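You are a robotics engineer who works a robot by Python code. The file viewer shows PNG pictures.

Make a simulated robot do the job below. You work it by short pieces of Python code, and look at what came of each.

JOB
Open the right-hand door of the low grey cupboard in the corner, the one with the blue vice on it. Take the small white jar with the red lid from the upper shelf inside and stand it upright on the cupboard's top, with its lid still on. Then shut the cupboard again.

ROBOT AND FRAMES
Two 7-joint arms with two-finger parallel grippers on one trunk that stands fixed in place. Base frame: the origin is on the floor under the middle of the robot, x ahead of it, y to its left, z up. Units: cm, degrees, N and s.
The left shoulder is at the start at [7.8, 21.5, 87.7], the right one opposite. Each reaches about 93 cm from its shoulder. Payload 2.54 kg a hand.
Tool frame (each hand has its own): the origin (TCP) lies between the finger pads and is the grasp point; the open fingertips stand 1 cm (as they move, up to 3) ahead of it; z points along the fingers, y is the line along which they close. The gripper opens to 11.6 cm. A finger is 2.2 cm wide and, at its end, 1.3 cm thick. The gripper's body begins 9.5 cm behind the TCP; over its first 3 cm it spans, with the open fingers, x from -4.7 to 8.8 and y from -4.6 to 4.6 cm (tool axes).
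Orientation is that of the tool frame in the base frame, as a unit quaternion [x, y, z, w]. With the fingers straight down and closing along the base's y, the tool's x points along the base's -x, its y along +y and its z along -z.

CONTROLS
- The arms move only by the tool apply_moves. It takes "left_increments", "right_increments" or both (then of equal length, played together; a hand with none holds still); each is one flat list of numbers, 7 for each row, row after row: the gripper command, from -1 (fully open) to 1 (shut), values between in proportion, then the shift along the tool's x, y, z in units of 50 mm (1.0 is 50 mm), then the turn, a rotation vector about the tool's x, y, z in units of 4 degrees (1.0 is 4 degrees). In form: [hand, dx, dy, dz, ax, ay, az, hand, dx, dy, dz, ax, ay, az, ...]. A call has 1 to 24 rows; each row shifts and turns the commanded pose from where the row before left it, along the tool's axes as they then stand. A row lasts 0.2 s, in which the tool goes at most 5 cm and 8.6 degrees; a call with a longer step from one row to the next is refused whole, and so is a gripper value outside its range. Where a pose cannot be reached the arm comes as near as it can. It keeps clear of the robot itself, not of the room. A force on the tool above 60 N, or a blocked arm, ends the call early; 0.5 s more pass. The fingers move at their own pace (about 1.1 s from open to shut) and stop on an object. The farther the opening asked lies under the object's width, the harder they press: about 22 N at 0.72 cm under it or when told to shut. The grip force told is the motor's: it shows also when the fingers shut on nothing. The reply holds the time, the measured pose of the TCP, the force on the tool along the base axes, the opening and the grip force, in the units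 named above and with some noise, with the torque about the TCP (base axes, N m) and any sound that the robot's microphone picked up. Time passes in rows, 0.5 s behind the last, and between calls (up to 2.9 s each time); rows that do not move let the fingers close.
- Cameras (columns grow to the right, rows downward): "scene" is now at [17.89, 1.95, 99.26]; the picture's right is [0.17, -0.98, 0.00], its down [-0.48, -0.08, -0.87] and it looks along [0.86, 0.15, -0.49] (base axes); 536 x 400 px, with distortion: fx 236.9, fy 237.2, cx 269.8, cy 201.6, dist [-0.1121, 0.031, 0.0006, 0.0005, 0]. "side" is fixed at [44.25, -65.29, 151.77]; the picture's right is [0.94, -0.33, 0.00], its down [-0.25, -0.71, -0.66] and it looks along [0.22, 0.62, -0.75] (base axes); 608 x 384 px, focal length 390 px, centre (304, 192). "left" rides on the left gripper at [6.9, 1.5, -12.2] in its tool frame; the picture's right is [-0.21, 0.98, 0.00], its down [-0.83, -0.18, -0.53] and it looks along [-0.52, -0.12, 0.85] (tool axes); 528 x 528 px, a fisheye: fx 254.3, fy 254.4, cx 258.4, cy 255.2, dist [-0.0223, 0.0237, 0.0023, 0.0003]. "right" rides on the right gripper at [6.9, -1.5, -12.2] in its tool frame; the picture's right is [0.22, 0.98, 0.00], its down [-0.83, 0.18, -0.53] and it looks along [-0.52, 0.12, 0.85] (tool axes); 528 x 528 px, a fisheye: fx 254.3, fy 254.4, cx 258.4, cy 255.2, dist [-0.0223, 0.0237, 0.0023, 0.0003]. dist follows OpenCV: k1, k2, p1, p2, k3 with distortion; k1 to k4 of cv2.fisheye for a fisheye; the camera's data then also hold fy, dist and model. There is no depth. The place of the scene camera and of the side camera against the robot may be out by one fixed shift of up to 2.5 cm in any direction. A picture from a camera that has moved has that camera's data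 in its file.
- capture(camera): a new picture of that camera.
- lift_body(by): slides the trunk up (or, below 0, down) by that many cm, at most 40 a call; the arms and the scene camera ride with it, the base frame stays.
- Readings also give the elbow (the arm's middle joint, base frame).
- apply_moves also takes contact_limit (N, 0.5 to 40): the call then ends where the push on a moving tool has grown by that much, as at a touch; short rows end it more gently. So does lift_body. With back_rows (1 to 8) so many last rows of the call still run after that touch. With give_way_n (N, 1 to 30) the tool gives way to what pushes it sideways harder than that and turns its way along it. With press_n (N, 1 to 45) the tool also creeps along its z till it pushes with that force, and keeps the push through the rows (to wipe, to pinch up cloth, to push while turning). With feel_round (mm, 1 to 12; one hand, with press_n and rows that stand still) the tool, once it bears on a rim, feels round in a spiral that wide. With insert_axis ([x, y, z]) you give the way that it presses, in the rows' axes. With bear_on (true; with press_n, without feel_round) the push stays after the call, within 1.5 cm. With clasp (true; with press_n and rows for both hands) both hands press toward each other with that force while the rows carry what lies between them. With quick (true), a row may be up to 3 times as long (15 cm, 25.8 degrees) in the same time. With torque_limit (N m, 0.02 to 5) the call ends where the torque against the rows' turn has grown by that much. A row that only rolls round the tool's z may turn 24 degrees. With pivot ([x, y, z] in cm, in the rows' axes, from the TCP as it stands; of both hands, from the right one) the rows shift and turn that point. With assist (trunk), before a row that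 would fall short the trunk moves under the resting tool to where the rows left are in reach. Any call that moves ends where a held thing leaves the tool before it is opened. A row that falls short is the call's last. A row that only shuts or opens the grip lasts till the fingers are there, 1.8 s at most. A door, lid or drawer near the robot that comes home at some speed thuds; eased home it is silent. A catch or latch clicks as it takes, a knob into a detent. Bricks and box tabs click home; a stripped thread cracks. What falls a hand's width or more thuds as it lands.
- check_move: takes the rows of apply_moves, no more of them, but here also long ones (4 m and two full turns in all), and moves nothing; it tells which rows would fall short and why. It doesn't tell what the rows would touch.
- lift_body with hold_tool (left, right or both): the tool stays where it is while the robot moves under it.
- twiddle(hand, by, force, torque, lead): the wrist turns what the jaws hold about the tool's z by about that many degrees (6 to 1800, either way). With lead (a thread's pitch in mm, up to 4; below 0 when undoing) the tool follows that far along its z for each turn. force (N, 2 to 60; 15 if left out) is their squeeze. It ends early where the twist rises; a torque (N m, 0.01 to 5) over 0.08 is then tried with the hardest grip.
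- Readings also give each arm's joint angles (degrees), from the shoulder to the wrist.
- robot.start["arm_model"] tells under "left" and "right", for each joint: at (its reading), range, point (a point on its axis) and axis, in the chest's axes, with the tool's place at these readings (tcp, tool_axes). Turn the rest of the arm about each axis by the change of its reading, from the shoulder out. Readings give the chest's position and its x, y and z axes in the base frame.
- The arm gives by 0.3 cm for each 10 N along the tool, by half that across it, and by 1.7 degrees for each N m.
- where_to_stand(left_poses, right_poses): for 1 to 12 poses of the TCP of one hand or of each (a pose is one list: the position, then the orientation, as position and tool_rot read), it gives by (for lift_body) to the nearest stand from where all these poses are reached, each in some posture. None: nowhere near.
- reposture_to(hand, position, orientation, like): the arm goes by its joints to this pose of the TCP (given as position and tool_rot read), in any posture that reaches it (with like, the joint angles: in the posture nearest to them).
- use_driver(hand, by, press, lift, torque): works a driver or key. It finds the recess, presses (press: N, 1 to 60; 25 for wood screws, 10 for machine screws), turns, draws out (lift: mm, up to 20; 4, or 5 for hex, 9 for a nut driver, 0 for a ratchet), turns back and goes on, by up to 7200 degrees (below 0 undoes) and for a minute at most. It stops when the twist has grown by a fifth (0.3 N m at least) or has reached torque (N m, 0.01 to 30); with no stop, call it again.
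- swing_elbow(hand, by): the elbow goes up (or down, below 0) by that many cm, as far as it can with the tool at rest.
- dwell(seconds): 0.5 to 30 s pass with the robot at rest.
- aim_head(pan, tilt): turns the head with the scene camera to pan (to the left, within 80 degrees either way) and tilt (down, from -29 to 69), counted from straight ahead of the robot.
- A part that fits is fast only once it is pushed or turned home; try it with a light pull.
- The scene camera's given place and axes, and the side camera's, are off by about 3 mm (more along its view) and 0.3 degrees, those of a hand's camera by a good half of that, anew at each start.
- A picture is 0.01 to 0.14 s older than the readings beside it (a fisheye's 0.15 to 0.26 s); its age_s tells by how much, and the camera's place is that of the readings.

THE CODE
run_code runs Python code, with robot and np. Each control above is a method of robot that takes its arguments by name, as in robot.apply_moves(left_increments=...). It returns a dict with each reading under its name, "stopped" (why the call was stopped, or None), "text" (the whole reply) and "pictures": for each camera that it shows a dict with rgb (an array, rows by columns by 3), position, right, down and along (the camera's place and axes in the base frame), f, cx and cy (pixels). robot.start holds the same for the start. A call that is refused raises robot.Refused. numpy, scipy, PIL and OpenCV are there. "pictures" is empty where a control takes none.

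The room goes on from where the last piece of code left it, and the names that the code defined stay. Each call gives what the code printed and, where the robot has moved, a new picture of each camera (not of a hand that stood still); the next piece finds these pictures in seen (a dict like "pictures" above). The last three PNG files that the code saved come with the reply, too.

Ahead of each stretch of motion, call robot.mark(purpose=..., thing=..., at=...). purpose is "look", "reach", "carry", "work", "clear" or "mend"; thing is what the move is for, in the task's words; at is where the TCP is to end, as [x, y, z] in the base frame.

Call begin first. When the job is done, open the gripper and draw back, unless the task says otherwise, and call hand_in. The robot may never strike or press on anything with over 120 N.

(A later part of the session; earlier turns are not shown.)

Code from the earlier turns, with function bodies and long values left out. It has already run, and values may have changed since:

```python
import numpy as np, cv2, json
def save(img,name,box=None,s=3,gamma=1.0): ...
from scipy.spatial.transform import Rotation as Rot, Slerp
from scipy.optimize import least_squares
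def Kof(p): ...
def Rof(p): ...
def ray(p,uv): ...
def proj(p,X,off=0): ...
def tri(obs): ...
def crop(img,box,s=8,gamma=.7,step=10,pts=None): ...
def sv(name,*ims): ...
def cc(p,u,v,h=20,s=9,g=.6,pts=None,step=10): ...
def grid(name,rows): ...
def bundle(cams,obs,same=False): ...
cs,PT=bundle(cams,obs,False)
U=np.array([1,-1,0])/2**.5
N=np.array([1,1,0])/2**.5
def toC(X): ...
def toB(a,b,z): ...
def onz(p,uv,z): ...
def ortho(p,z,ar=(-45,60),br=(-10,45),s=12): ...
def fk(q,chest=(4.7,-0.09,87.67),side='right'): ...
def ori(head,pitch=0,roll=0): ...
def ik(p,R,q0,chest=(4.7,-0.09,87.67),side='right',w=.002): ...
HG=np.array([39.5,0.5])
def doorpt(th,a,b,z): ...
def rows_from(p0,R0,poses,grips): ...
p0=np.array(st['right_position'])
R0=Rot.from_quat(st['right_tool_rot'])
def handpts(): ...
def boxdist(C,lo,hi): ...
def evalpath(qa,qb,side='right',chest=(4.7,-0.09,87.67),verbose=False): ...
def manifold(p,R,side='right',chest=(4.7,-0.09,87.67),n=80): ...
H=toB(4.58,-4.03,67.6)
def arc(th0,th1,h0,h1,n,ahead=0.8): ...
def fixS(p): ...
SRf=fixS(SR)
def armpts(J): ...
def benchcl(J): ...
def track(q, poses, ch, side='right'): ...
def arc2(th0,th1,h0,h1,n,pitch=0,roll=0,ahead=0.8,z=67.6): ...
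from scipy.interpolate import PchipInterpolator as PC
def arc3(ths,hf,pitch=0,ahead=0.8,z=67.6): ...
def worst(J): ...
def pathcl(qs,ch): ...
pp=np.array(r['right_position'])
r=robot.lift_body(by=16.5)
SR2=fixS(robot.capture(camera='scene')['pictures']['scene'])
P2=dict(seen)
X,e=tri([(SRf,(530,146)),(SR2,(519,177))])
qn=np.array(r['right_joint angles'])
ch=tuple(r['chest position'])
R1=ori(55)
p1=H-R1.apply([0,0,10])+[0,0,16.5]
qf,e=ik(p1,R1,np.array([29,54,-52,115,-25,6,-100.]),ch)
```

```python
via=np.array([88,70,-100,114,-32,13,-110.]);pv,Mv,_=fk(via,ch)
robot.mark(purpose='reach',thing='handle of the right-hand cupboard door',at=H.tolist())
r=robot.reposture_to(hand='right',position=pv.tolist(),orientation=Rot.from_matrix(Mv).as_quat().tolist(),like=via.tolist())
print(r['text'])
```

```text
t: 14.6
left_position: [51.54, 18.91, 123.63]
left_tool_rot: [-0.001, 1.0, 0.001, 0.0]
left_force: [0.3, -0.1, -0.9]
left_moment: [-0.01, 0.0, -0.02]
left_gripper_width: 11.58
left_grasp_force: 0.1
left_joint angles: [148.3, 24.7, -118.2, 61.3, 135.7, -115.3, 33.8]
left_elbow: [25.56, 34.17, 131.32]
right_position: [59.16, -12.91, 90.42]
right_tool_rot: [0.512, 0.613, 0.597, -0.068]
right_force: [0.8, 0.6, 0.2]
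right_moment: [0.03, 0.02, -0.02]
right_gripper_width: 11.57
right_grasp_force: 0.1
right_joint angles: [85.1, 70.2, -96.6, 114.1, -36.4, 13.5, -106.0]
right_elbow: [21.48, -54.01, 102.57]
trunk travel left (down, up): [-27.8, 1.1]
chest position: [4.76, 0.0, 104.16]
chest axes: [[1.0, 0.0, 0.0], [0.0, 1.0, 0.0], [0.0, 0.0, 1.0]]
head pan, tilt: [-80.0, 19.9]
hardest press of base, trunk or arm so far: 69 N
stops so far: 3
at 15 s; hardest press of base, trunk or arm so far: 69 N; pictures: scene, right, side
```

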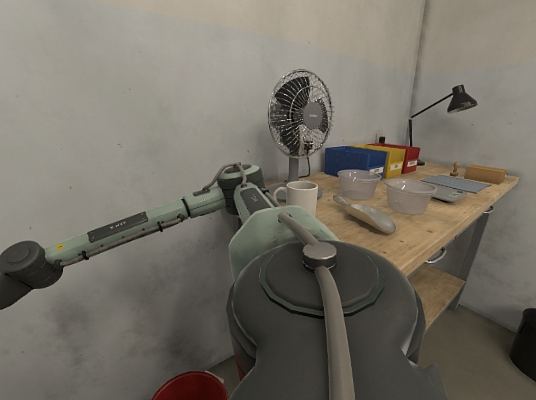

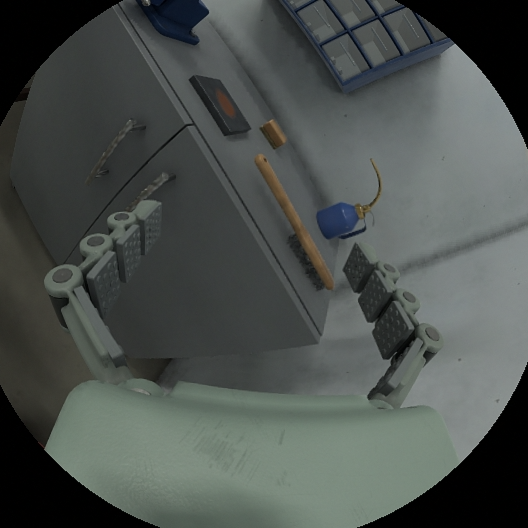

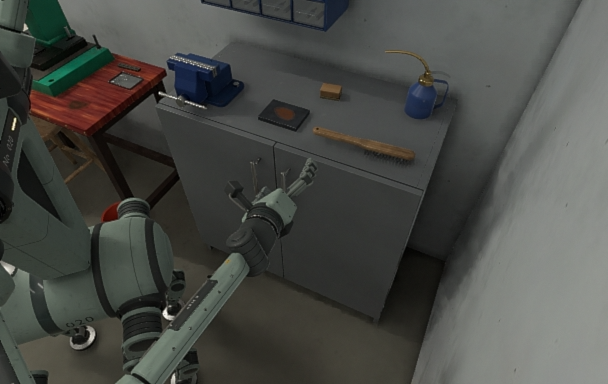

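```python
P3=dict(seen)
def brief(r):
    for k in r:
        if k.startswith('left_') or k in('text','pictures','chest axes'):continue
        print(k,r[k])
    if 'right_position' in r:
        print('C tcp',toC(r['right_position']),'C elbow',toC(r['right_elbow']))
qn=np.array(r['right_joint angles']);print(pathcl([qn,qf],ch))
robot.mark(purpose='reach',thing='handle of the right-hand cupboard door',at=H.tolist())
r=robot.reposture_to(hand='right',position=p1.tolist(),orientation=R1.as_quat().tolist(),like=qf.tolist());brief(r)
if not r['stopped'] and toC(r['right_elbow'])[1]>-73:
    r=robot.aim_head(pan=-10,tilt=33)
    if not r['stopped']:
        r=robot.lift_body(by=-16.5)
    brief(r)
```

```text
(np.float64(10.5), np.float64(13.2))
stopped None
t 17.2
right_position [56.23, -4.95, 84.13]
right_tool_rot [0.627, 0.325, 0.629, -0.325]
right_force [-0.2, -0.1, 0.1]
right_moment [0.02, 0.0, 0.01]
right_gripper_width 11.57
right_grasp_force 0.0
right_joint angles [29.3, 54.5, -52.4, 115.2, -18.2, 5.3, -106.7]
right_elbow [19.63, -49.13, 85.87]
trunk travel left (down, up) [-27.8, 1.1]
chest position [4.73, 0.04, 104.22]
head pan, tilt [-80.0, 19.9]
hardest press of base, trunk or arm so far 69 N
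stops so far 3
C tcp [  6.31 -13.73  84.13] C elbow [ 11.67 -70.85  85.87]
stopped None
t 21.6
right_position [56.13, -5.11, 67.76]
right_tool_rot [0.626, 0.326, 0.629, -0.326]
right_force [0.8, 0.1, 0.2]
right_moment [0.03, 0.02, 0.04]
right_gripper_width 11.57
right_grasp_force 0.0
right_joint angles [29.3, 54.6, -52.3, 115.3, -19.0, 5.4, -105.8]
right_elbow [19.25, -49.13, 69.5]
trunk travel left (down, up) [-11.3, 17.6]
chest position [4.69, 0.02, 87.62]
head pan, tilt [-10.0, 33.0]
hardest press of base, trunk or arm so far 69 N
stops so far 3
C tcp [  6.35 -13.92  67.76] C elbow [ 11.4  -71.12  69.5 ]
at 22 s; hardest press of base, trunk or arm so far: 69 N; pictures: scene, right, left, side
```

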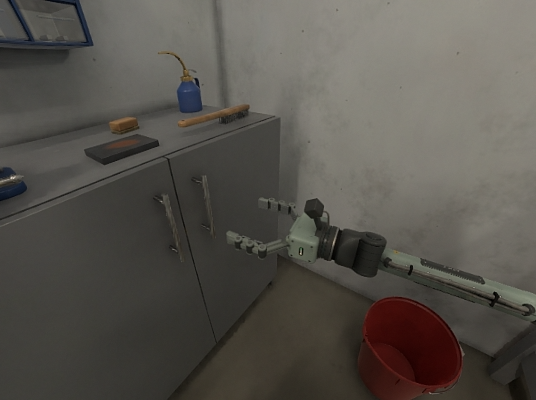

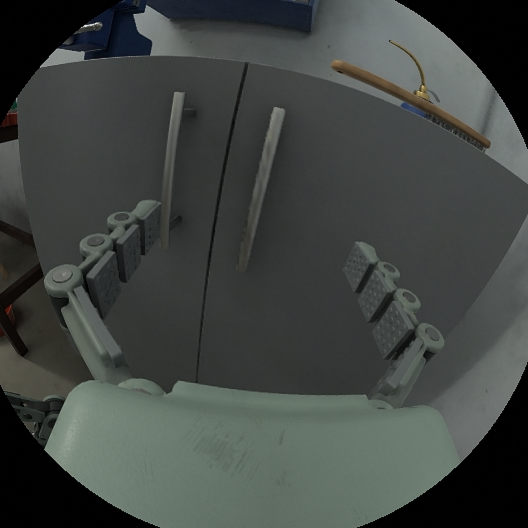

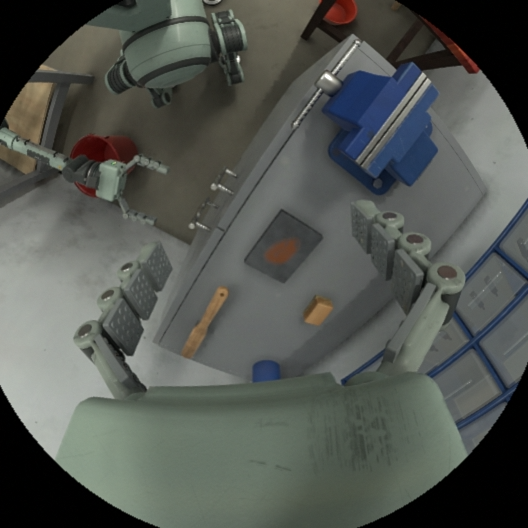

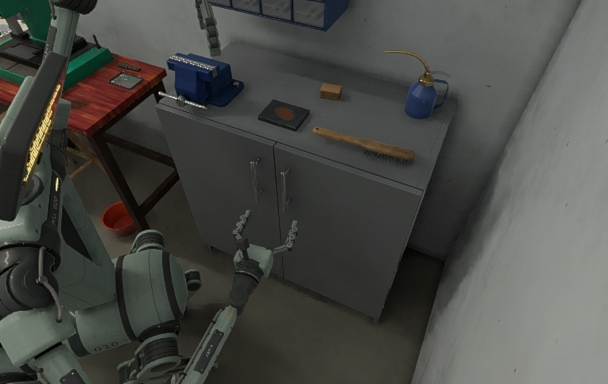

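```python
P4=dict(seen)
pr=P4['right']
names=['hR_top','hR_bot','hL_top','hL_bot','gap_top_front']
pts=proj(pr,[PT[n] for n in names]);print(pts)
sv('a.png',crop(pr['rgb'],(140,50,320,290),s=5,step=20,pts=pts))
X,e=tri([(pr,(278.5,109)),(cs['L'],(190.7,225.6))]);print(toC(X),e)
S4=fixS(P4['scene'])
# bucket rim: circle fit over two views
rimS=[(366,313),(384,298),(410,299),(440,316),(460,345),(459,374),(440,388),(410,384),(380,360),(365,335)]
rimR=[(146,130),(155,106),(186,91),(212,100),(226,130),(218,156),(188,170),(160,161)]
def f(x):
    return [np.linalg.norm(toC(onz(p,uv,x[2]))[:2]-x[:2])-x[3] for p,l in((S4,rimS),(cs['R'],rimR)) for uv in l]
s=least_squares(f,[30,-55,25,13]);print(s.x,np.abs(s.fun).max(),np.linalg.norm(s.x[:2]-HG)-s.x[3])
```

```text
[[280.09 104.68]
 [240.28 266.17]
 [179.35  89.93]
 [162.36 244.31]
 [247.64  58.47]]
[ 4.7  -3.95 75.41] [array([ 1.8, -0.5]), array([ 0.3, -0.7])]
[ 29.25 -55.    27.19  13.83] 0.3551412668536109 42.60587521813844
at 22 s; hardest press of base, trunk or arm so far: 69 N; pictures: a.png
```

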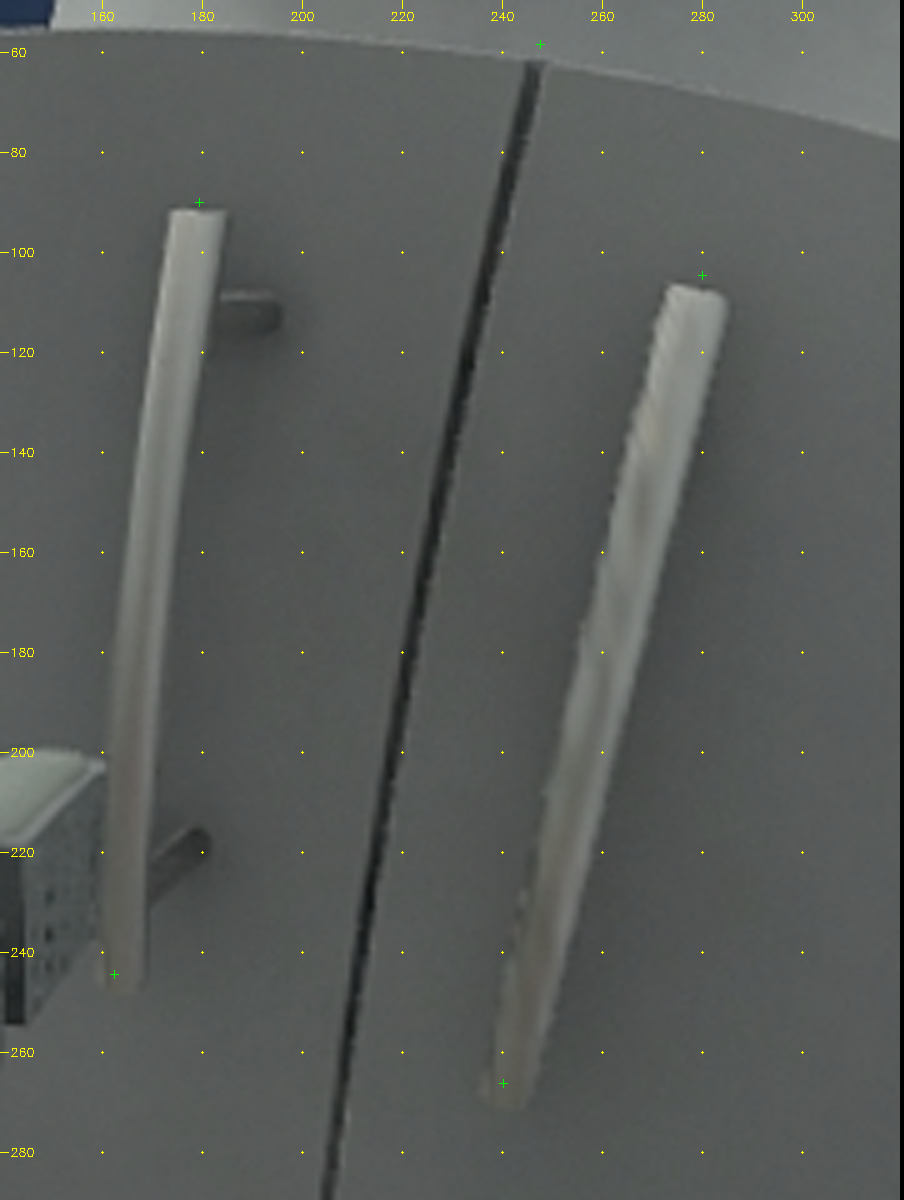

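```python
def G(w): return float(np.clip(1-2*w/11.6,-1,1))
def cur(r): return np.array(r['right_position']),Rot.from_quat(r['right_tool_rot'])
H=toB(4.6,-4.02,67.5)
pc,Rc=cur(r);Rg=ori(55);pg=H-Rg.apply([0,0,.3])
fr=[.12,.35,.6,.82,.95,1,1]
poses=[(pc+(pg-pc)*t,Rg) for t in fr]
robot.mark(purpose='reach',thing='handle of the right-hand cupboard door',at=pg.tolist())
r=robot.apply_moves(right_increments=rows_from(pc,Rc,poses,[G(4.5)]*6+[1]));brief(r);print(toC(pg))
```

```text
stopped None
t 24.0
right_position [61.76, 2.83, 67.4]
right_tool_rot [0.629, 0.325, 0.627, -0.325]
right_force [3.5, -0.9, 0.1]
right_moment [-0.01, -0.01, -0.03]
right_gripper_width 1.07
right_grasp_force 21.5
right_joint angles [44.1, 41.6, -64.9, 104.2, -20.5, -0.3, -103.2]
right_elbow [27.26, -43.28, 68.56]
right joints allow a turn about the tool's z of [360.0, -210.0]
trunk travel left (down, up) [-11.3, 17.6]
chest position [4.69, 0.02, 87.61]
head pan, tilt [-10.0, 33.0]
hardest press of base, trunk or arm so far 69 N
stops so far 3
C tcp [ 4.72 -4.32 67.4 ] C elbow [ 12.93 -61.32  68.56]
[ 4.65 -4.32 67.5 ]
at 24 s; hardest press of base, trunk or arm so far: 69 N; pictures: scene, right, side
```

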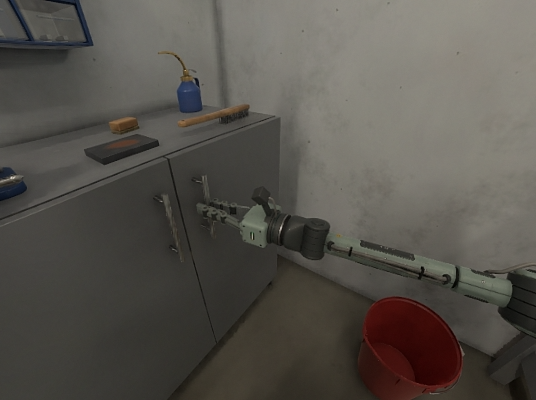

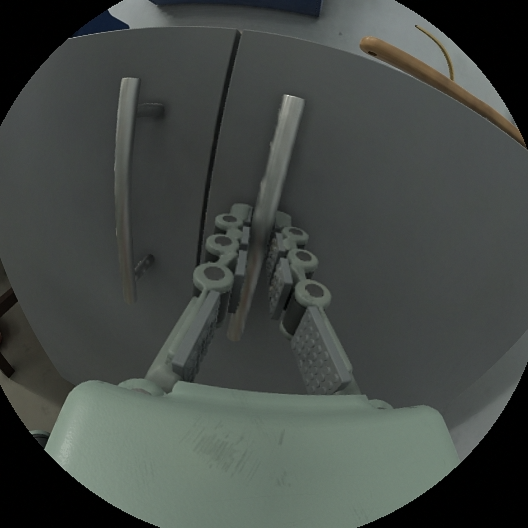

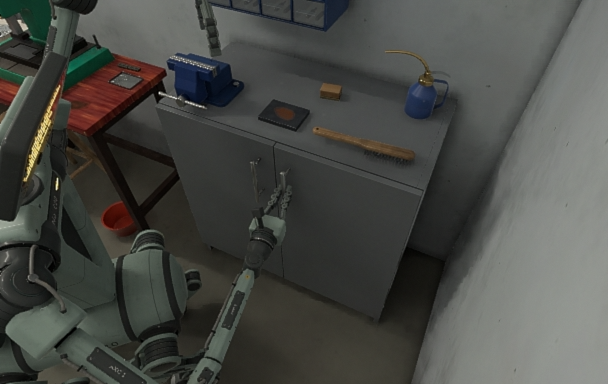

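```python
HG=np.array([39.4,0.9])
def arc4(ths,hf,ahead=0.3,z=67.5,ha=4.65,hb=-4.02):
    out=[]
    for th in ths:
        R=ori(float(hf(th)));out.append((doorpt(th,ha,hb,z)-R.apply([0,0,ahead]),R))
    return out
hf=PC([0,20,36,55,72],[55,75,89,89,82])
ths=[1,2.5,5,8,11.5,15,18.5,22,25.5,29,32.5,36]
rows=rows_from(pg,Rg,arc4(ths,hf),1)
print(robot.check_move(right_increments=rows)['text'])
robot.mark(purpose='work',thing='open the right-hand cupboard door',at=arc4([72],hf)[0][0].tolist())
r=robot.apply_moves(right_increments=rows,give_way_n=8);brief(r)
def hpr(R):
    z=R.apply([0,0,1]);h=np.degrees(np.arctan2(z[1],z[0]));p=-np.degrees(np.arcsin(z[2]));return np.array([h,p,np.degrees((ori(h,p).inv()*R).as_rotvec()[2])])
print(toC(arc4([36],hf)[0][0]),hpr(cur(r)[1]))
```

```text
every row is in reach
stopped None
t 26.9
right_position [54.56, -17.7, 67.42]
right_tool_rot [0.502, 0.498, 0.502, -0.498]
right_force [-6.2, -0.4, 0.9]
right_moment [-0.09, 0.0, 0.01]
right_gripper_width 1.14
right_grasp_force 21.6
right_joint angles [44.6, 58.5, -57.5, 82.5, -17.3, 70.7, -101.2]
right_elbow [22.24, -50.56, 74.14]
right joints allow a turn about the tool's z of [300.0, -100.0]
trunk travel left (down, up) [-11.3, 17.6]
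chest position [4.66, 0.02, 87.62]
head pan, tilt [-10.0, 33.0]
hardest press of base, trunk or arm so far 69 N
stops so far 3
C tcp [ 14.14 -23.93  67.42] C elbow [ 14.52 -70.02  74.14]
[ 14.39 -23.72  67.5 ] [89.54 -0.    0.  ]
at 27 s; hardest press of base, trunk or arm so far: 69 N; pictures: scene, right, side
```

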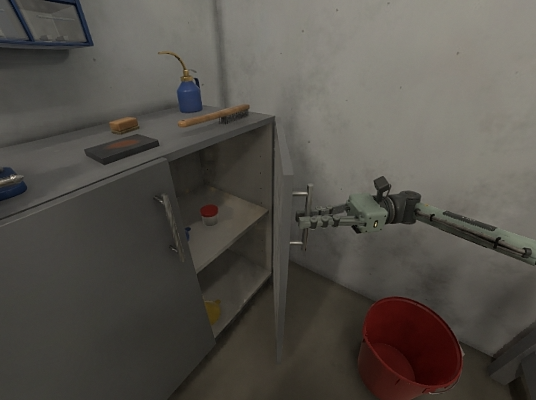

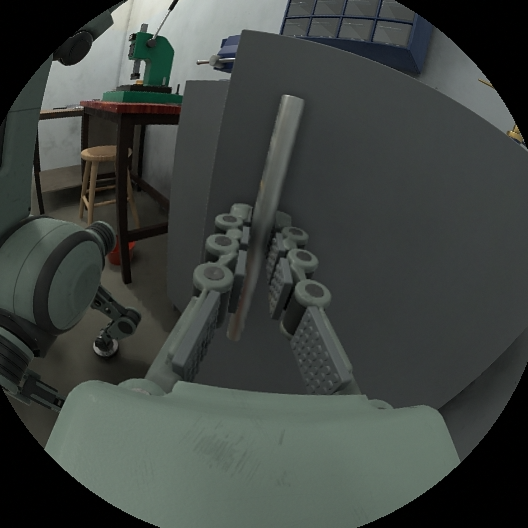

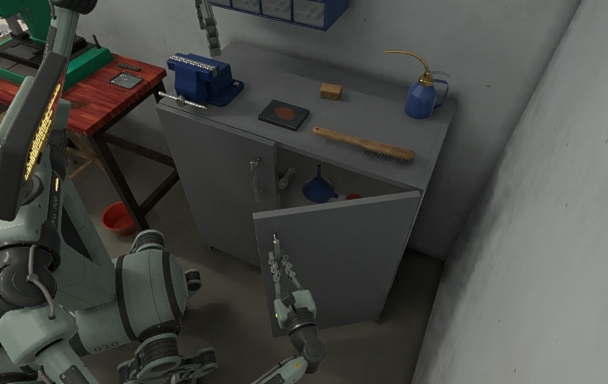

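```python
P5=dict(seen)
S5=fixS(P5['scene']);D5=dict(cs['D']);D5['rgb']=P5['side']['rgb']
sv('a.png',crop(S5['rgb'],(170,105,320,345),s=5,step=20,gamma=.55))
sv('b.png',crop(D5['rgb'],(240,130,440,240),s=7,gamma=.55))
```

```text
at 27 s; hardest press of base, trunk or arm so far: 69 N; pictures: a.png, b.png
```

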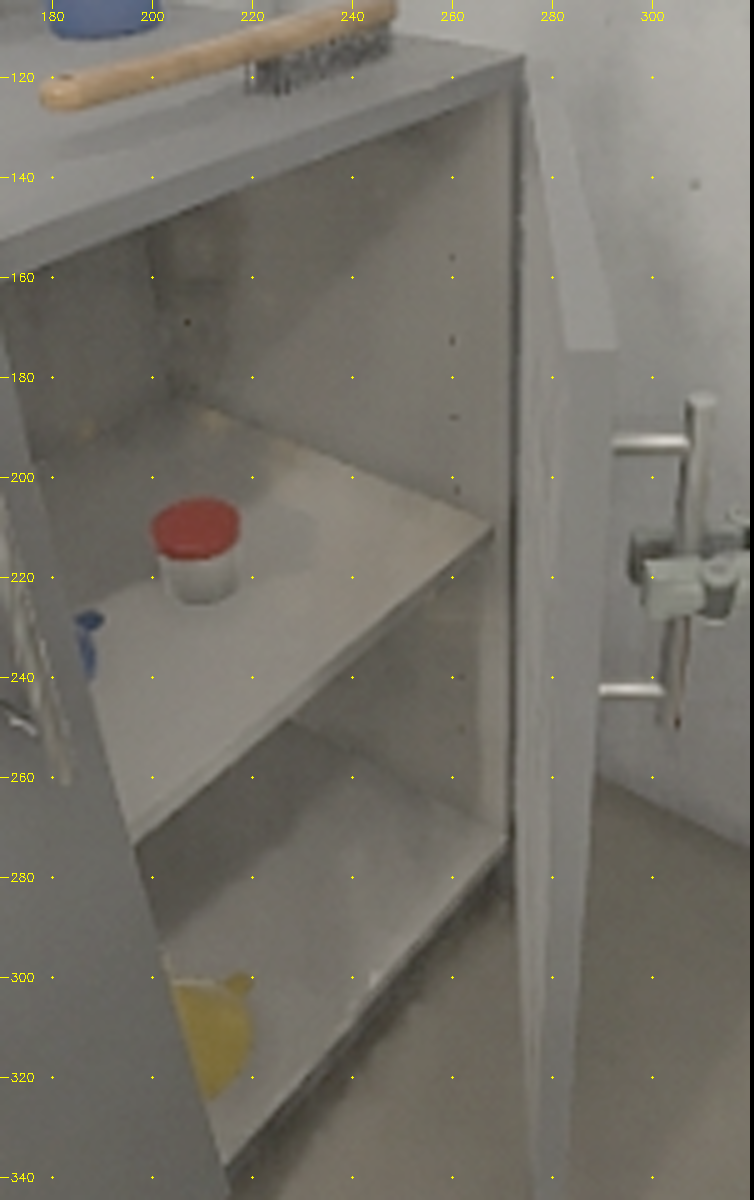

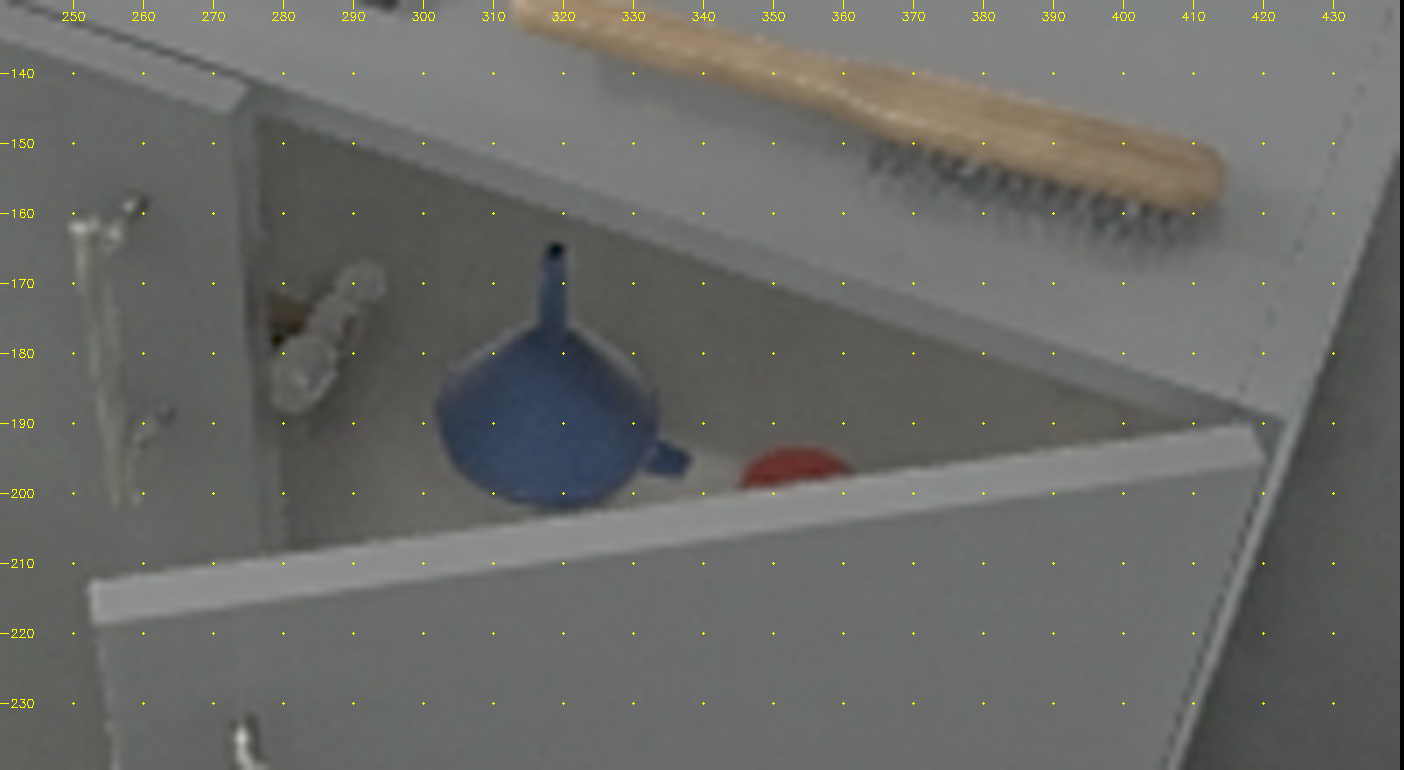

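```python
def ona(p,uv,a): d=ray(p,uv);return p['position']+d*(a-toC(p['position'])[0])/(d@U)
def onb(p,uv,b): d=ray(p,uv);return p['position']+d*(b-toC(p['position'])[1])/(d@N)
A=toC(onz(D5,(420.7,195.7),80.1));B=toC(onz(D5,(253,219),80.1));print(A,B,np.degrees(np.arctan2(A[1]-B[1],A[0]-B[0])))
print('shelf front',toC(ona(S5,(268,209.5),37.8)),'back',toC(ona(S5,(205,183),37.8)))
zs=ona(S5,(268,209.5),37.8)[2]
print('edge',toC(onz(S5,(196,268),zs)))
X,e=tri([(S5,(208.7,208.8)),(D5,(353.5,200))]);print('lid',toC(X),e)
print('jar base front',toC(onz(S5,(209.5,225.3),zs)))
X,e=tri([(S5,(187.3,228.5)),(D5,(335.5,195.3))]);print('tab',toC(X),e)
for uv in((302,189),(333.5,190),(318,202.3)):print(toC(onz(D5,uv,zs)))
print(proj(S5,[PT['hole'],PT['hL_top'],PT['doorR_top_back']]))
```

```text
[39.32 -0.01 80.1 ] [  7.5  -23.06  80.1 ] 35.91401151708994
shelf front [37.8   3.7  45.09] back [37.8  39.2  45.64]
edge [ 2.13  3.63 45.09]
lid [19.45 15.69 51.06] [array([-0.1, -0. ]), array([-0. ,  0.1])]
jar base front [18.01 14.94 45.09]
tab [11.84 19.4  45.63] [array([-0.1, -0. ]), array([-0.,  0.])]
[-0.23 17.37 45.09]
[10.08 21.85 45.09]
[ 7.46 14.27 45.09]
[[183.28 119.61]
 [165.23 194.5 ]
 [275.75 115.19]]
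at 27 s; hardest press of base, trunk or arm so far: 69 N; pictures: none, as the robot has not moved
```

```python
def toolview(p,tcp,R,y=0,s=20):
    zz=np.arange(-32,5,1/s);xx=np.arange(14,-12,-1/s);A,B=np.meshgrid(zz,xx)
    X=R.apply(np.stack([B.ravel(),np.full(A.size,y),A.ravel()],1))+tcp
    uv=proj(p,X).reshape(*A.shape,2).astype(np.float32)
    im=cv2.remap(p['rgb'],uv[...,0],uv[...,1],cv2.INTER_CUBIC)
    im=np.ascontiguousarray((255*(im/255.)**.6).astype(np.uint8))
    for z in range(-30,5,5):
        cv2.putText(im,str(z),(int((z+32)*s)-8,12),0,.4,(255,255,0),1)
        for x in range(-10,14,5):
            cv2.circle(im,(int((z+32)*s),int((14-x)*s)),2,(255,255,0),-1);cv2.putText(im,str(x),(2,int((14-x)*s)+4),0,.4,(255,255,0),1)
    return im
D2=dict(cs['D']);D2['rgb']=P2['side']['rgb']
grid('a.png',[[toolview(cs['D'],p0,R0),toolview(D2,np.array([51.7,-29.63,95.76]),Rot.from_quat([0.268,0.875,0.372,0.159]))],
[toolview(S4,np.array([56.13,-5.11,67.76]),ori(55)),toolview(cs['D'],p0,R0,y=-4.5)]])
X,e=tri([(cs['S'],(131,115)),(cs['L'],(361,162)),(cs['D'],(215,67))]);print('vice jaw right end',toC(X),e)
print('left finger',toC([51.6,26,106]))
print('apron low',toC(onb(SRf,(262,194),-86)),toC(onb(SRf,(262,174),-83.3)))
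```

```text
vice jaw right end [-21.71   8.28  92.59] [array([-2. , -0.8]), array([-0.5,  3.5]), array([-0.7,  1. ])]
left finger [-18.85   4.88 106.  ]
apron low [ 28.94 -86.    79.85] [ 24.68 -83.3   86.58]
at 27 s; hardest press of base, trunk or arm so far: 69 N; pictures: a.png
```

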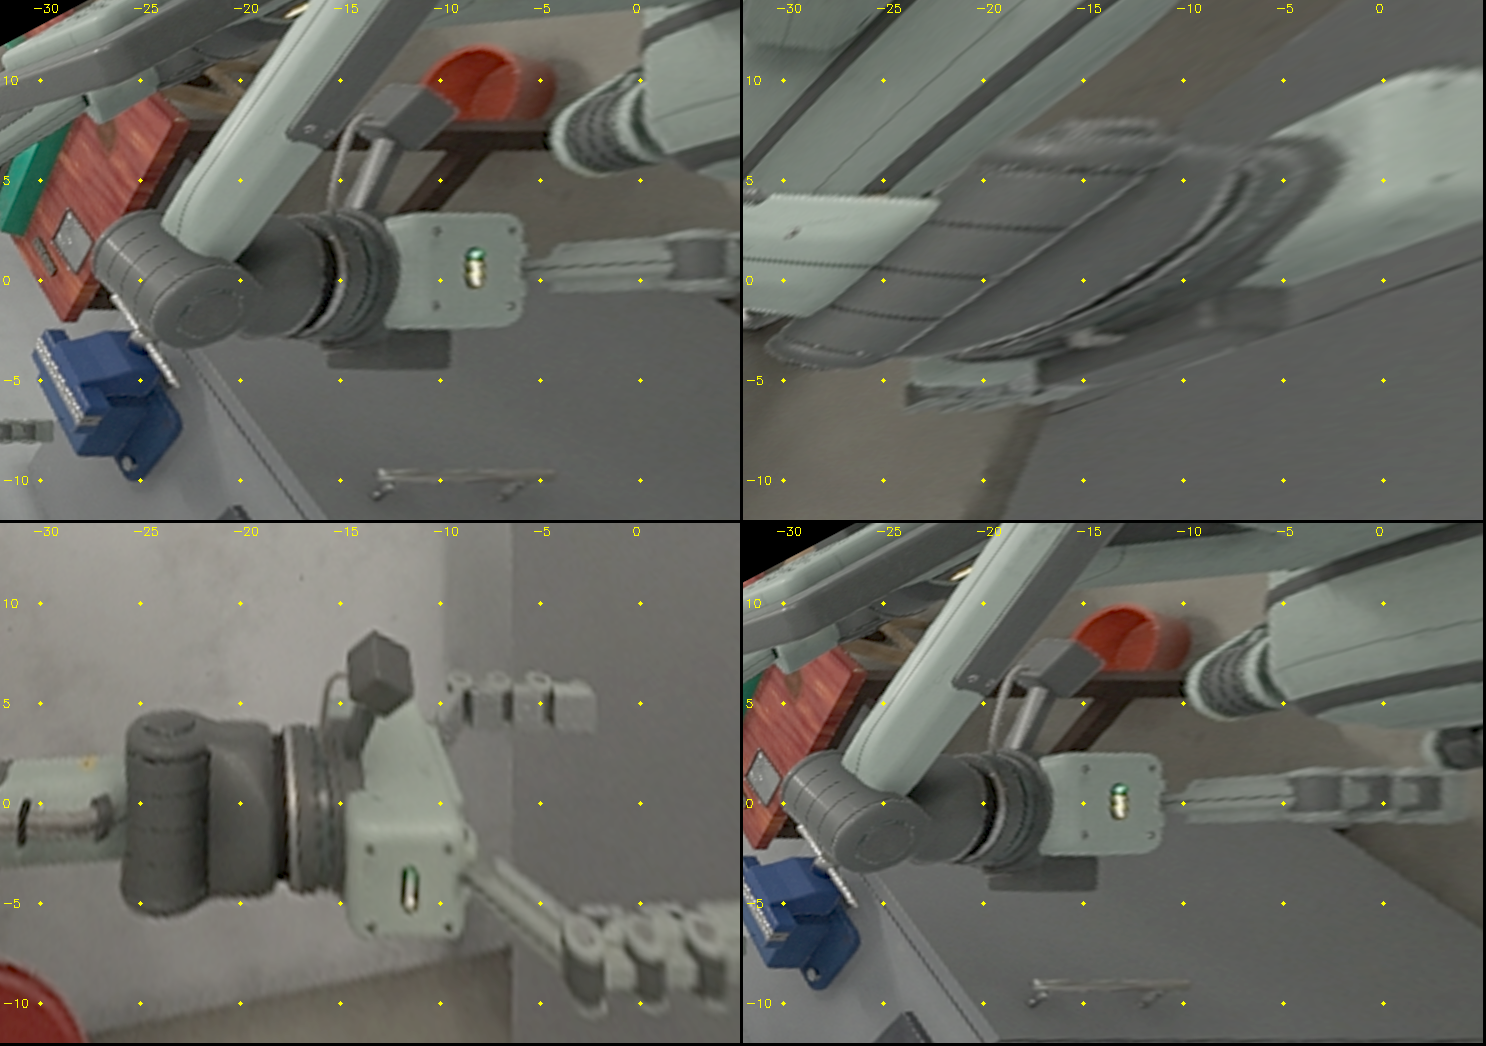

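```python
HG=np.array([39.37,0.0])
pc,Rc=cur(r)
hf=PC([0,20,36,55,70],[55,75,89.5,90,85])
print(toC(arc4([35.8],hf,ha=4.7)[0][0]),toC(pc))
ths=[39,42.5,46,49.5,53,56.5,60,63,66,68.3,69.5,70]
ps=arc4(ths,hf,ha=4.7,z=pc[2])
rows=rows_from(pc,Rc,ps,1)
t=robot.check_move(right_increments=rows)['text'];print(t)
if t.startswith('every'):
    robot.mark(purpose='work',thing='open the right-hand cupboard door',at=ps[-1][0].tolist())
    r=robot.apply_moves(right_increments=rows,give_way_n=8);brief(r)
    print(toC(ps[-1][0]),hpr(cur(r)[1]))
```

```text
[ 13.81 -23.75  67.5 ] [ 14.14 -23.93  67.42]
every row is in reach
stopped None
t 29.7
right_position [59.37, -37.55, 67.34]
right_tool_rot [0.522, 0.476, 0.522, -0.477]
right_force [-6.1, -3.2, 0.0]
right_moment [-0.03, -0.05, 0.09]
right_gripper_width 1.14
right_grasp_force 21.6
right_joint angles [53.6, 53.1, -53.9, 39.2, -20.6, 103.1, -102.9]
right_elbow [26.73, -48.66, 75.27]
right joints allow a turn about the tool's z of [290.0, -70.0]
trunk travel left (down, up) [-11.3, 17.6]
chest position [4.65, 0.0, 87.62]
head pan, tilt [-10.0, 33.0]
hardest press of base, trunk or arm so far 69 N
stops so far 3
C tcp [ 31.58 -34.56  67.34] C elbow [ 16.36 -65.5   75.27]
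[ 31.48 -34.18  67.42] [84.78 -0.05  0.06]
at 30 s; hardest press of base, trunk or arm so far: 69 N; pictures: scene, right, side
```

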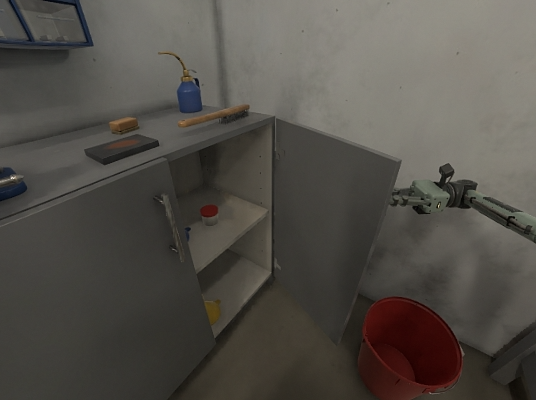

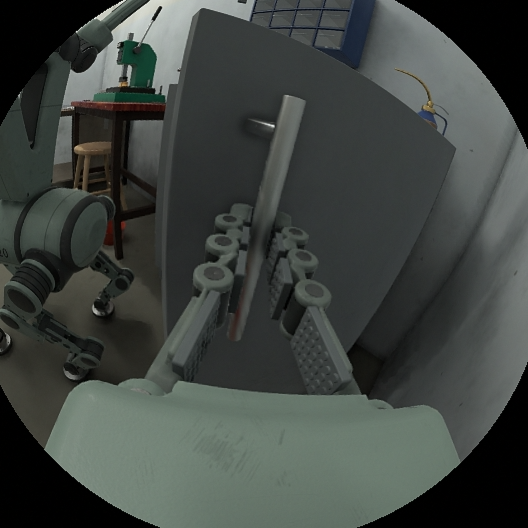

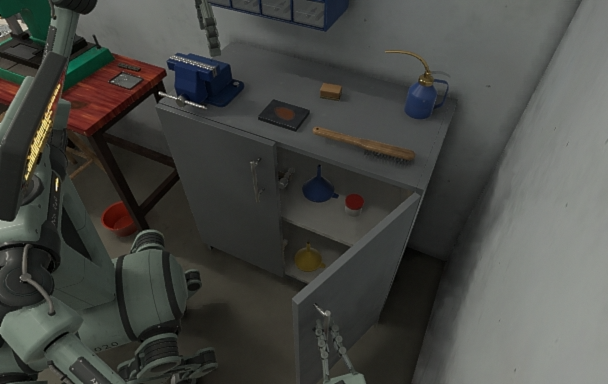

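```python
P6=dict(seen);r_open=r
def avg(cam,n=5):
    ps=[robot.capture(camera=cam)['pictures'][cam] for i in range(n)]
    p=dict(ps[-1]);p['rgb']=np.mean([x['rgb'] for x in ps],0).astype(np.uint8);return p
def fixD(p): d=dict(cs['D']);d['rgb']=p['rgb'];return d
S6=fixS(avg('scene'));D6=fixD(avg('side'))
sv('a.png',cc(S6,209,215,h=18,s=18,g=.5,step=5),cc(D6,353,205,h=18,s=18,g=.5,step=5))
sv('b.png',crop(D6['rgb'],(270,150,440,340),s=6,gamma=.55))
```

```text
at 30 s; hardest press of base, trunk or arm so far: 69 N; pictures: a.png, b.png
```

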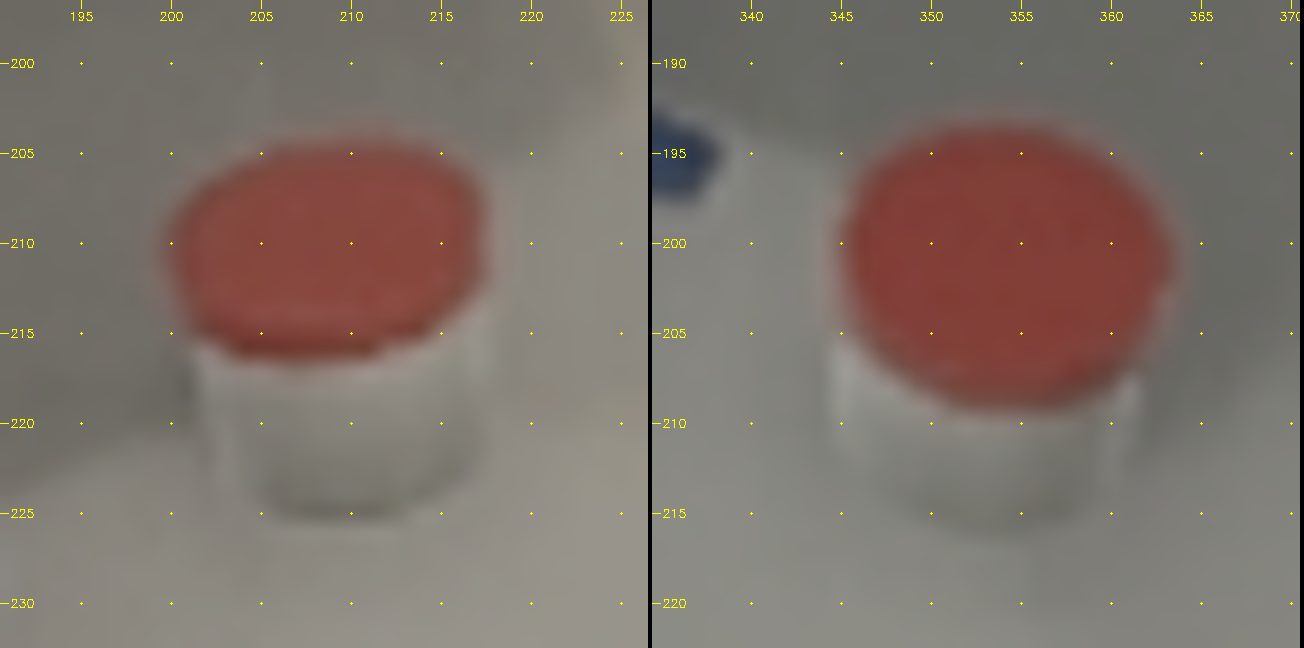

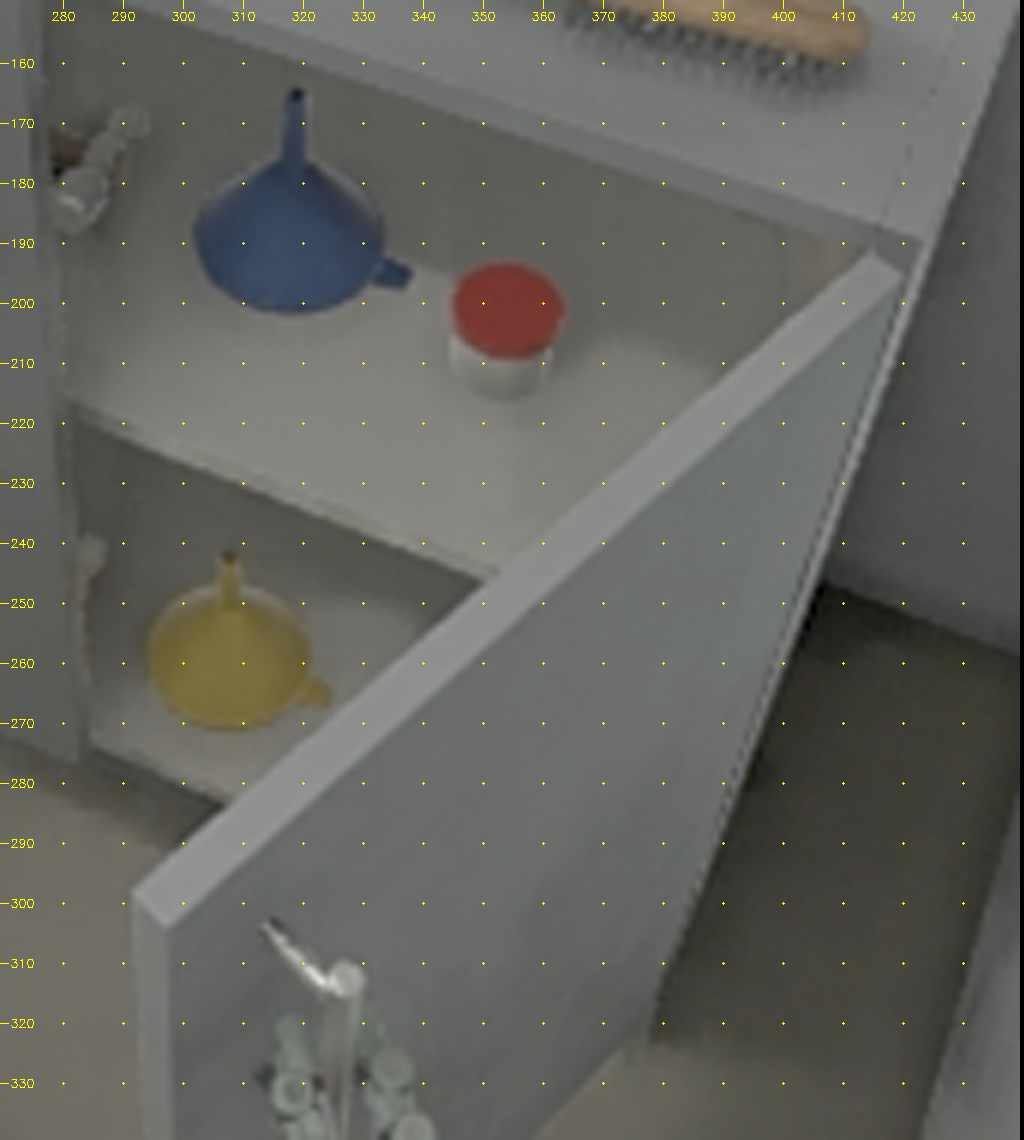

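```python
X,e=tri([(S6,(208.7,210.4)),(D6,(354.1,201.4))]);print('lid mid',toC(X),e,'diam',18.6*((X-D6['position'])@D6['along'])/390.3)
lid=toC(X)
def circ(c,rad,z,n=40): t=np.linspace(0,2*np.pi,n);return np.array([toB(c[0]+rad*np.cos(x),c[1]+rad*np.sin(x),z) for x in t])
for z in(45,45.5,46,46.5): print(z,proj(S6,circ(lid,2.7,z))[:,1].max(),proj(D6,circ(lid,2.7,z))[:,1].max())
print('shelf edge side',toC(onb(D6,(281,215.5),3.7)),toC(onb(D6,(350,244),3.7)))
print('door edge',toC(onz(D6,(297.5,305),80.1)),toC(onz(D6,(291.3,298.5),80.1)),'bar',toC(onz(D6,(327,312.7),75.7)))
# 2D outline of hand (tool y,z) for a given opening
def hand_outline(w):
    h=w/2;tip=1+2*np.sqrt(max(0,1-(w/11.6)**2))
    pts=[]
    for s in(-1,1):
        poly=[(s*h,tip),(s*(h+1.4),tip),(s*(h+2.6),-3),(s*4.7,-9.5),(s*4.7,-15),(s*4.5,-27)]
        for a,b in zip(poly[:-1],poly[1:]): pts+=list(np.linspace(a,b,8))
        pts+=list(np.linspace((s*h,tip),(s*h,-4),8))
    return np.array([(0,y,z) for y,z in pts])
def doorcl(p,R,w,th=70):
    C=toC(R.apply(hand_outline(w))+p);v=C[:,:2]-HG;c,s=np.cos(np.radians(-th)),np.sin(np.radians(-th))
    Lc=np.stack([HG[0]+c*v[:,0]-s*v[:,1],HG[1]+s*v[:,0]+c*v[:,1],C[:,2]],1)
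    return boxdist(Lc,(0,0,8),(39.4,1.8,80)).min(),boxdist(Lc,(4,-4.6,59),(5.2,0,75.6)).min()
def spline(way,n=None,step=3.5,rot=7.0,ease=True):
    # way: rows of a,b,z,heading,pitch
    W=np.array(way,float);d=np.maximum(np.linalg.norm(np.diff(W[:,:3],axis=0),axis=1)/step,np.linalg.norm(np.diff(W[:,3:],axis=0),axis=1)/rot)
    s=np.r_[0,np.cumsum(d)];f=PC(s,W)
    if n is None:n=int(np.ceil(s[-1]))+1
    wts=np.ones(n)
    if ease and n>3: wts[0]=.5;wts[-1]=.4
    t=np.cumsum(wts)/wts.sum()*s[-1]
    return [(toB(*w[:3]),ori(*w[3:])) for w in f(t)]
def report(poses,q,ch,ws,th=70):
    ws=np.broadcast_to(ws,len(poses))
    for (p,R),(q,e),w in zip(poses,track(np.array(q,float),poses,ch),ws):
        J=fk(q,ch)[2];print(toC(p),hpr(R)[:2].round(0),q.round(0),'e%.2f'%e,'elb',toC(J[3]).round(0),'wr',toC(J[5]).round(0),'bench %.1f door %.1f bar %.1f'%(benchcl(J),*doorcl(p,R,w,th)))
    return q
def benchcl(J):
    C=toC(armpts(J))
    return min(boxdist(C,(-7,-220,86),(58,-83,90.2)).min(),boxdist(C,(-3,-220,78),(58,-85.5,90)).min(),boxdist(C,(-2.5,-92,0),(4.5,-85.5,90)).min(),boxdist(C,(46,-92,0),(54,-85.5,90)).min())
pc,Rc=cur(r);c0=toC(pc);ch=np.array(r['chest position'])
A=spline([[*c0,84.8,0],[32.3,-37.3,67.3,83,0],[31.7,-40.8,67.3,84,0]],n=4)
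q=report(A,r['right_joint angles'],ch,5)
print()
ch2=ch-[0,0,10.5]
B=spline([[31.7,-40.8,56.8,84,0],[26,-43,56.8,88,2],[18,-41,56.5,93,5],[12,-34,56,88,10],[10,-24,55,68,18],[11,-13,54.5,44,27],[13,-2,54,28,33]],rot=7.5)
q=report(B,q,ch2,5)
C_=spline([[13,-2,54,28,33],[16.5,8,51,25,34],[19.4,15.5,48.2,25,35]])
print();q=report(C_,q,ch2,9)
```

```text
lid mid [19.63 16.02 50.14] [array([0., 0.]), array([-0., -0.])] diam 6.1531568454445305
45 226.8995029283391 217.2896246648384
45.5 225.78128545320297 216.3857257884345
46 224.65538159038016 215.47659267223972
46.5 223.521729259428 214.56217971908202
shelf edge side [-1.44  3.7  44.9 ] [23.6   3.7  44.18]
door edge [ 25.45 -36.86  80.1 ] [ 23.8 -36.2  80.1] bar [ 30.47 -33.95  75.7 ]
[ 32.   -35.62  67.32] [84. -0.] [  53.   54.  -54.   38.  -20.  104. -103.] e0.02 elb [ 16. -66.  75.] wr [ 47. -54.  67.] bench 19.6 door 0.8 bar 1.3
[ 32.29 -37.76  67.3 ] [83.  0.] [  52.   56.  -53.   39.  -19.  104. -104.] e0.00 elb [ 16. -67.  76.] wr [ 47. -56.  67.] bench 18.2 door 1.9 bar 0.6
[ 31.99 -39.93  67.3 ] [83. -0.] [  50.   58.  -53.   40.  -18.  106. -104.] e0.00 elb [ 15. -69.  76.] wr [ 47. -58.  67.] bench 16.7 door 3.3 bar 1.4
[ 31.7 -40.8  67.3] [84. -0.] [  49.   59.  -53.   41.  -18.  107. -105.] e0.01 elb [ 15. -70.  76.] wr [ 46. -59.  67.] bench 16.1 door 3.8 bar 1.9

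[ 30.15 -41.76  56.8 ] [85.  1.] [  46.   63.  -52.   47.  -17.  105. -105.] e0.00 elb [ 15. -72.  66.] wr [ 45. -60.  57.] bench 16.5 door 4.3 bar 3.2
[ 27.   -42.92  56.8 ] [87.  2.] [  41.   68.  -52.   58.  -15.  101. -106.] e0.00 elb [ 14. -75.  67.] wr [ 43. -60.  57.] bench 13.6 door 2.3 bar 5.0
[ 23.68 -42.78  56.76] [90.  3.] [  38.   72.  -52.   67.  -14.   97. -108.] e0.00 elb [ 13. -77.  68.] wr [ 40. -59.  58.] bench 11.7 door 1.5 bar 6.0
[ 20.26 -41.9   56.62] [92.  4.] [  36.   75.  -53.   75.  -14.   93. -108.] e0.00 elb [ 12. -78.  69.] wr [ 37. -58.  58.] bench 10.6 door 2.4 bar 7.1
[ 17.36 -40.66  56.46] [93.  5.] [  34.   77.  -53.   83.  -14.   88. -109.] e0.00 elb [ 12. -79.  70.] wr [ 35. -56.  59.] bench 9.8 door 2.8 bar 7.4
[ 14.76 -38.42  56.3 ] [92.  7.] [  34.   78.  -53.   90.  -15.   80. -108.] e0.00 elb [ 12. -80.  70.] wr [ 32. -54.  59.] bench 9.3 door 3.0 bar 7.7
[ 12.67 -35.47  56.11] [89.  9.] [  34.   78.  -53.   96.  -16.   71. -106.] e0.00 elb [ 12. -80.  70.] wr [ 29. -52.  60.] bench 9.4 door 2.9 bar 7.4
[ 11.5  -32.48  55.86] [86. 11.] [  35.   77.  -54.  101.  -19.   62. -102.] e0.00 elb [ 12. -79.  70.] wr [ 27. -50.  60.] bench 9.8 door 2.4 bar 6.8
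[ 10.62 -29.18  55.49] [80. 14.] [ 36.  76. -55. 106. -23.  50. -97.] e0.01 elb [ 12. -79.  70.] wr [ 24. -48.  61.] bench 10.0 door 2.4 bar 6.7
[ 10.08 -25.76  55.14] [72. 17.] [ 38.  75. -57. 112. -30.  36. -88.] e0.00 elb [ 13. -78.  69.] wr [ 20. -46.  62.] bench 10.7 door 3.1 bar 7.3
[ 10.03 -22.53  54.91] [65. 19.] [ 45.  73. -64. 115. -43.  25. -72.] e0.01 elb [ 13. -77.  69.] wr [ 18. -43.  63.] bench 12.3 door 4.0 bar 7.9
[ 10.23 -19.44  54.77] [58. 22.] [ 62.  70. -81. 118. -67.  14. -42.] e0.02 elb [ 15. -74.  71.] wr [ 15. -41.  64.] bench 13.5 door 5.4 bar 8.9
[ 10.58 -16.39  54.64] [51. 24.] [  70.   65.  -89.  119. -121.   14.   17.] e0.03 elb [ 16. -71.  72.] wr [ 13. -38.  64.] bench 16.1 door 7.0 bar 10.3
[ 10.97 -13.26  54.51] [44. 27.] [  62.   59.  -78.  118. -137.   26.   33.] e0.00 elb [ 17. -68.  68.] wr [ 11. -34.  65.] bench 20.3 door 8.9 bar 11.9
[ 11.42 -10.03  54.36] [39. 29.] [  61.   52.  -75.  115. -143.   36.   40.] e0.02 elb [ 17. -64.  66.] wr [  9. -31.  66.] bench 23.1 door 11.0 bar 13.7
[12.01 -6.73 54.21] [34. 31.] [  62.   44.  -74.  110. -147.   43.   44.] e0.01 elb [ 17. -60.  65.] wr [  8. -27.  66.] bench 25.8 door 13.5 bar 15.5
[12.7  -3.36 54.06] [30. 32.] [  63.   38.  -73.  104. -149.   49.   47.] e0.00 elb [ 16. -55.  65.] wr [  7. -22.  67.] bench 26.5 door 15.8 bar 17.6
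[13. -2. 54.] [28. 33.] [  64.   35.  -73.  102. -149.   50.   47.] e0.00 elb [ 16. -54.  64.] wr [  7. -21.  67.] bench 26.6 door 16.6 bar 18.4

[13.51 -0.48 53.59] [27. 33.] [  64.   32.  -73.   98. -149.   50.   47.] e0.00 elb [ 15. -52.  64.] wr [  8. -19.  66.] bench 26.6 door 15.1 bar 18.9
[14.54  2.55 52.73] [26. 33.] [  65.   28.  -74.   90. -149.   48.   46.] e0.00 elb [ 15. -49.  64.] wr [  8. -16.  66.] bench 26.6 door 15.3 bar 20.1
[15.61  5.54 51.8 ] [25. 34.] [  66.   23.  -74.   82. -148.   46.   45.] e0.00 elb [ 13. -47.  64.] wr [  9. -13.  65.] bench 26.6 door 15.3 bar 21.5
[16.69  8.51 50.83] [25. 34.] [  67.   18.  -75.   72. -146.   43.   42.] e0.01 elb [ 12. -44.  64.] wr [ 10. -10.  64.] bench 26.6 door 15.3 bar 23.1
[17.8  11.45 49.78] [25. 34.] [  69.   12.  -76.   62. -143.   38.   37.] e0.02 elb [ 11. -41.  65.] wr [11. -7. 63.] bench 26.6 door 15.3 bar 24.9
[18.94 14.35 48.66] [25. 35.] [  70.    6.  -77.   48. -136.   33.   30.] e0.00 elb [  8. -37.  66.] wr [12. -4. 62.] bench 26.6 door 15.7 bar 27.0
[19.4 15.5 48.2] [25. 35.] [  71.    2.  -77.   41. -133.   31.   25.] e0.02 elb [  7. -36.  66.] wr [13. -3. 62.] bench 26.6 door 16.0 bar 27.8
at 30 s; hardest press of base, trunk or arm so far: 69 N; pictures: none, as the robot has not moved
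```

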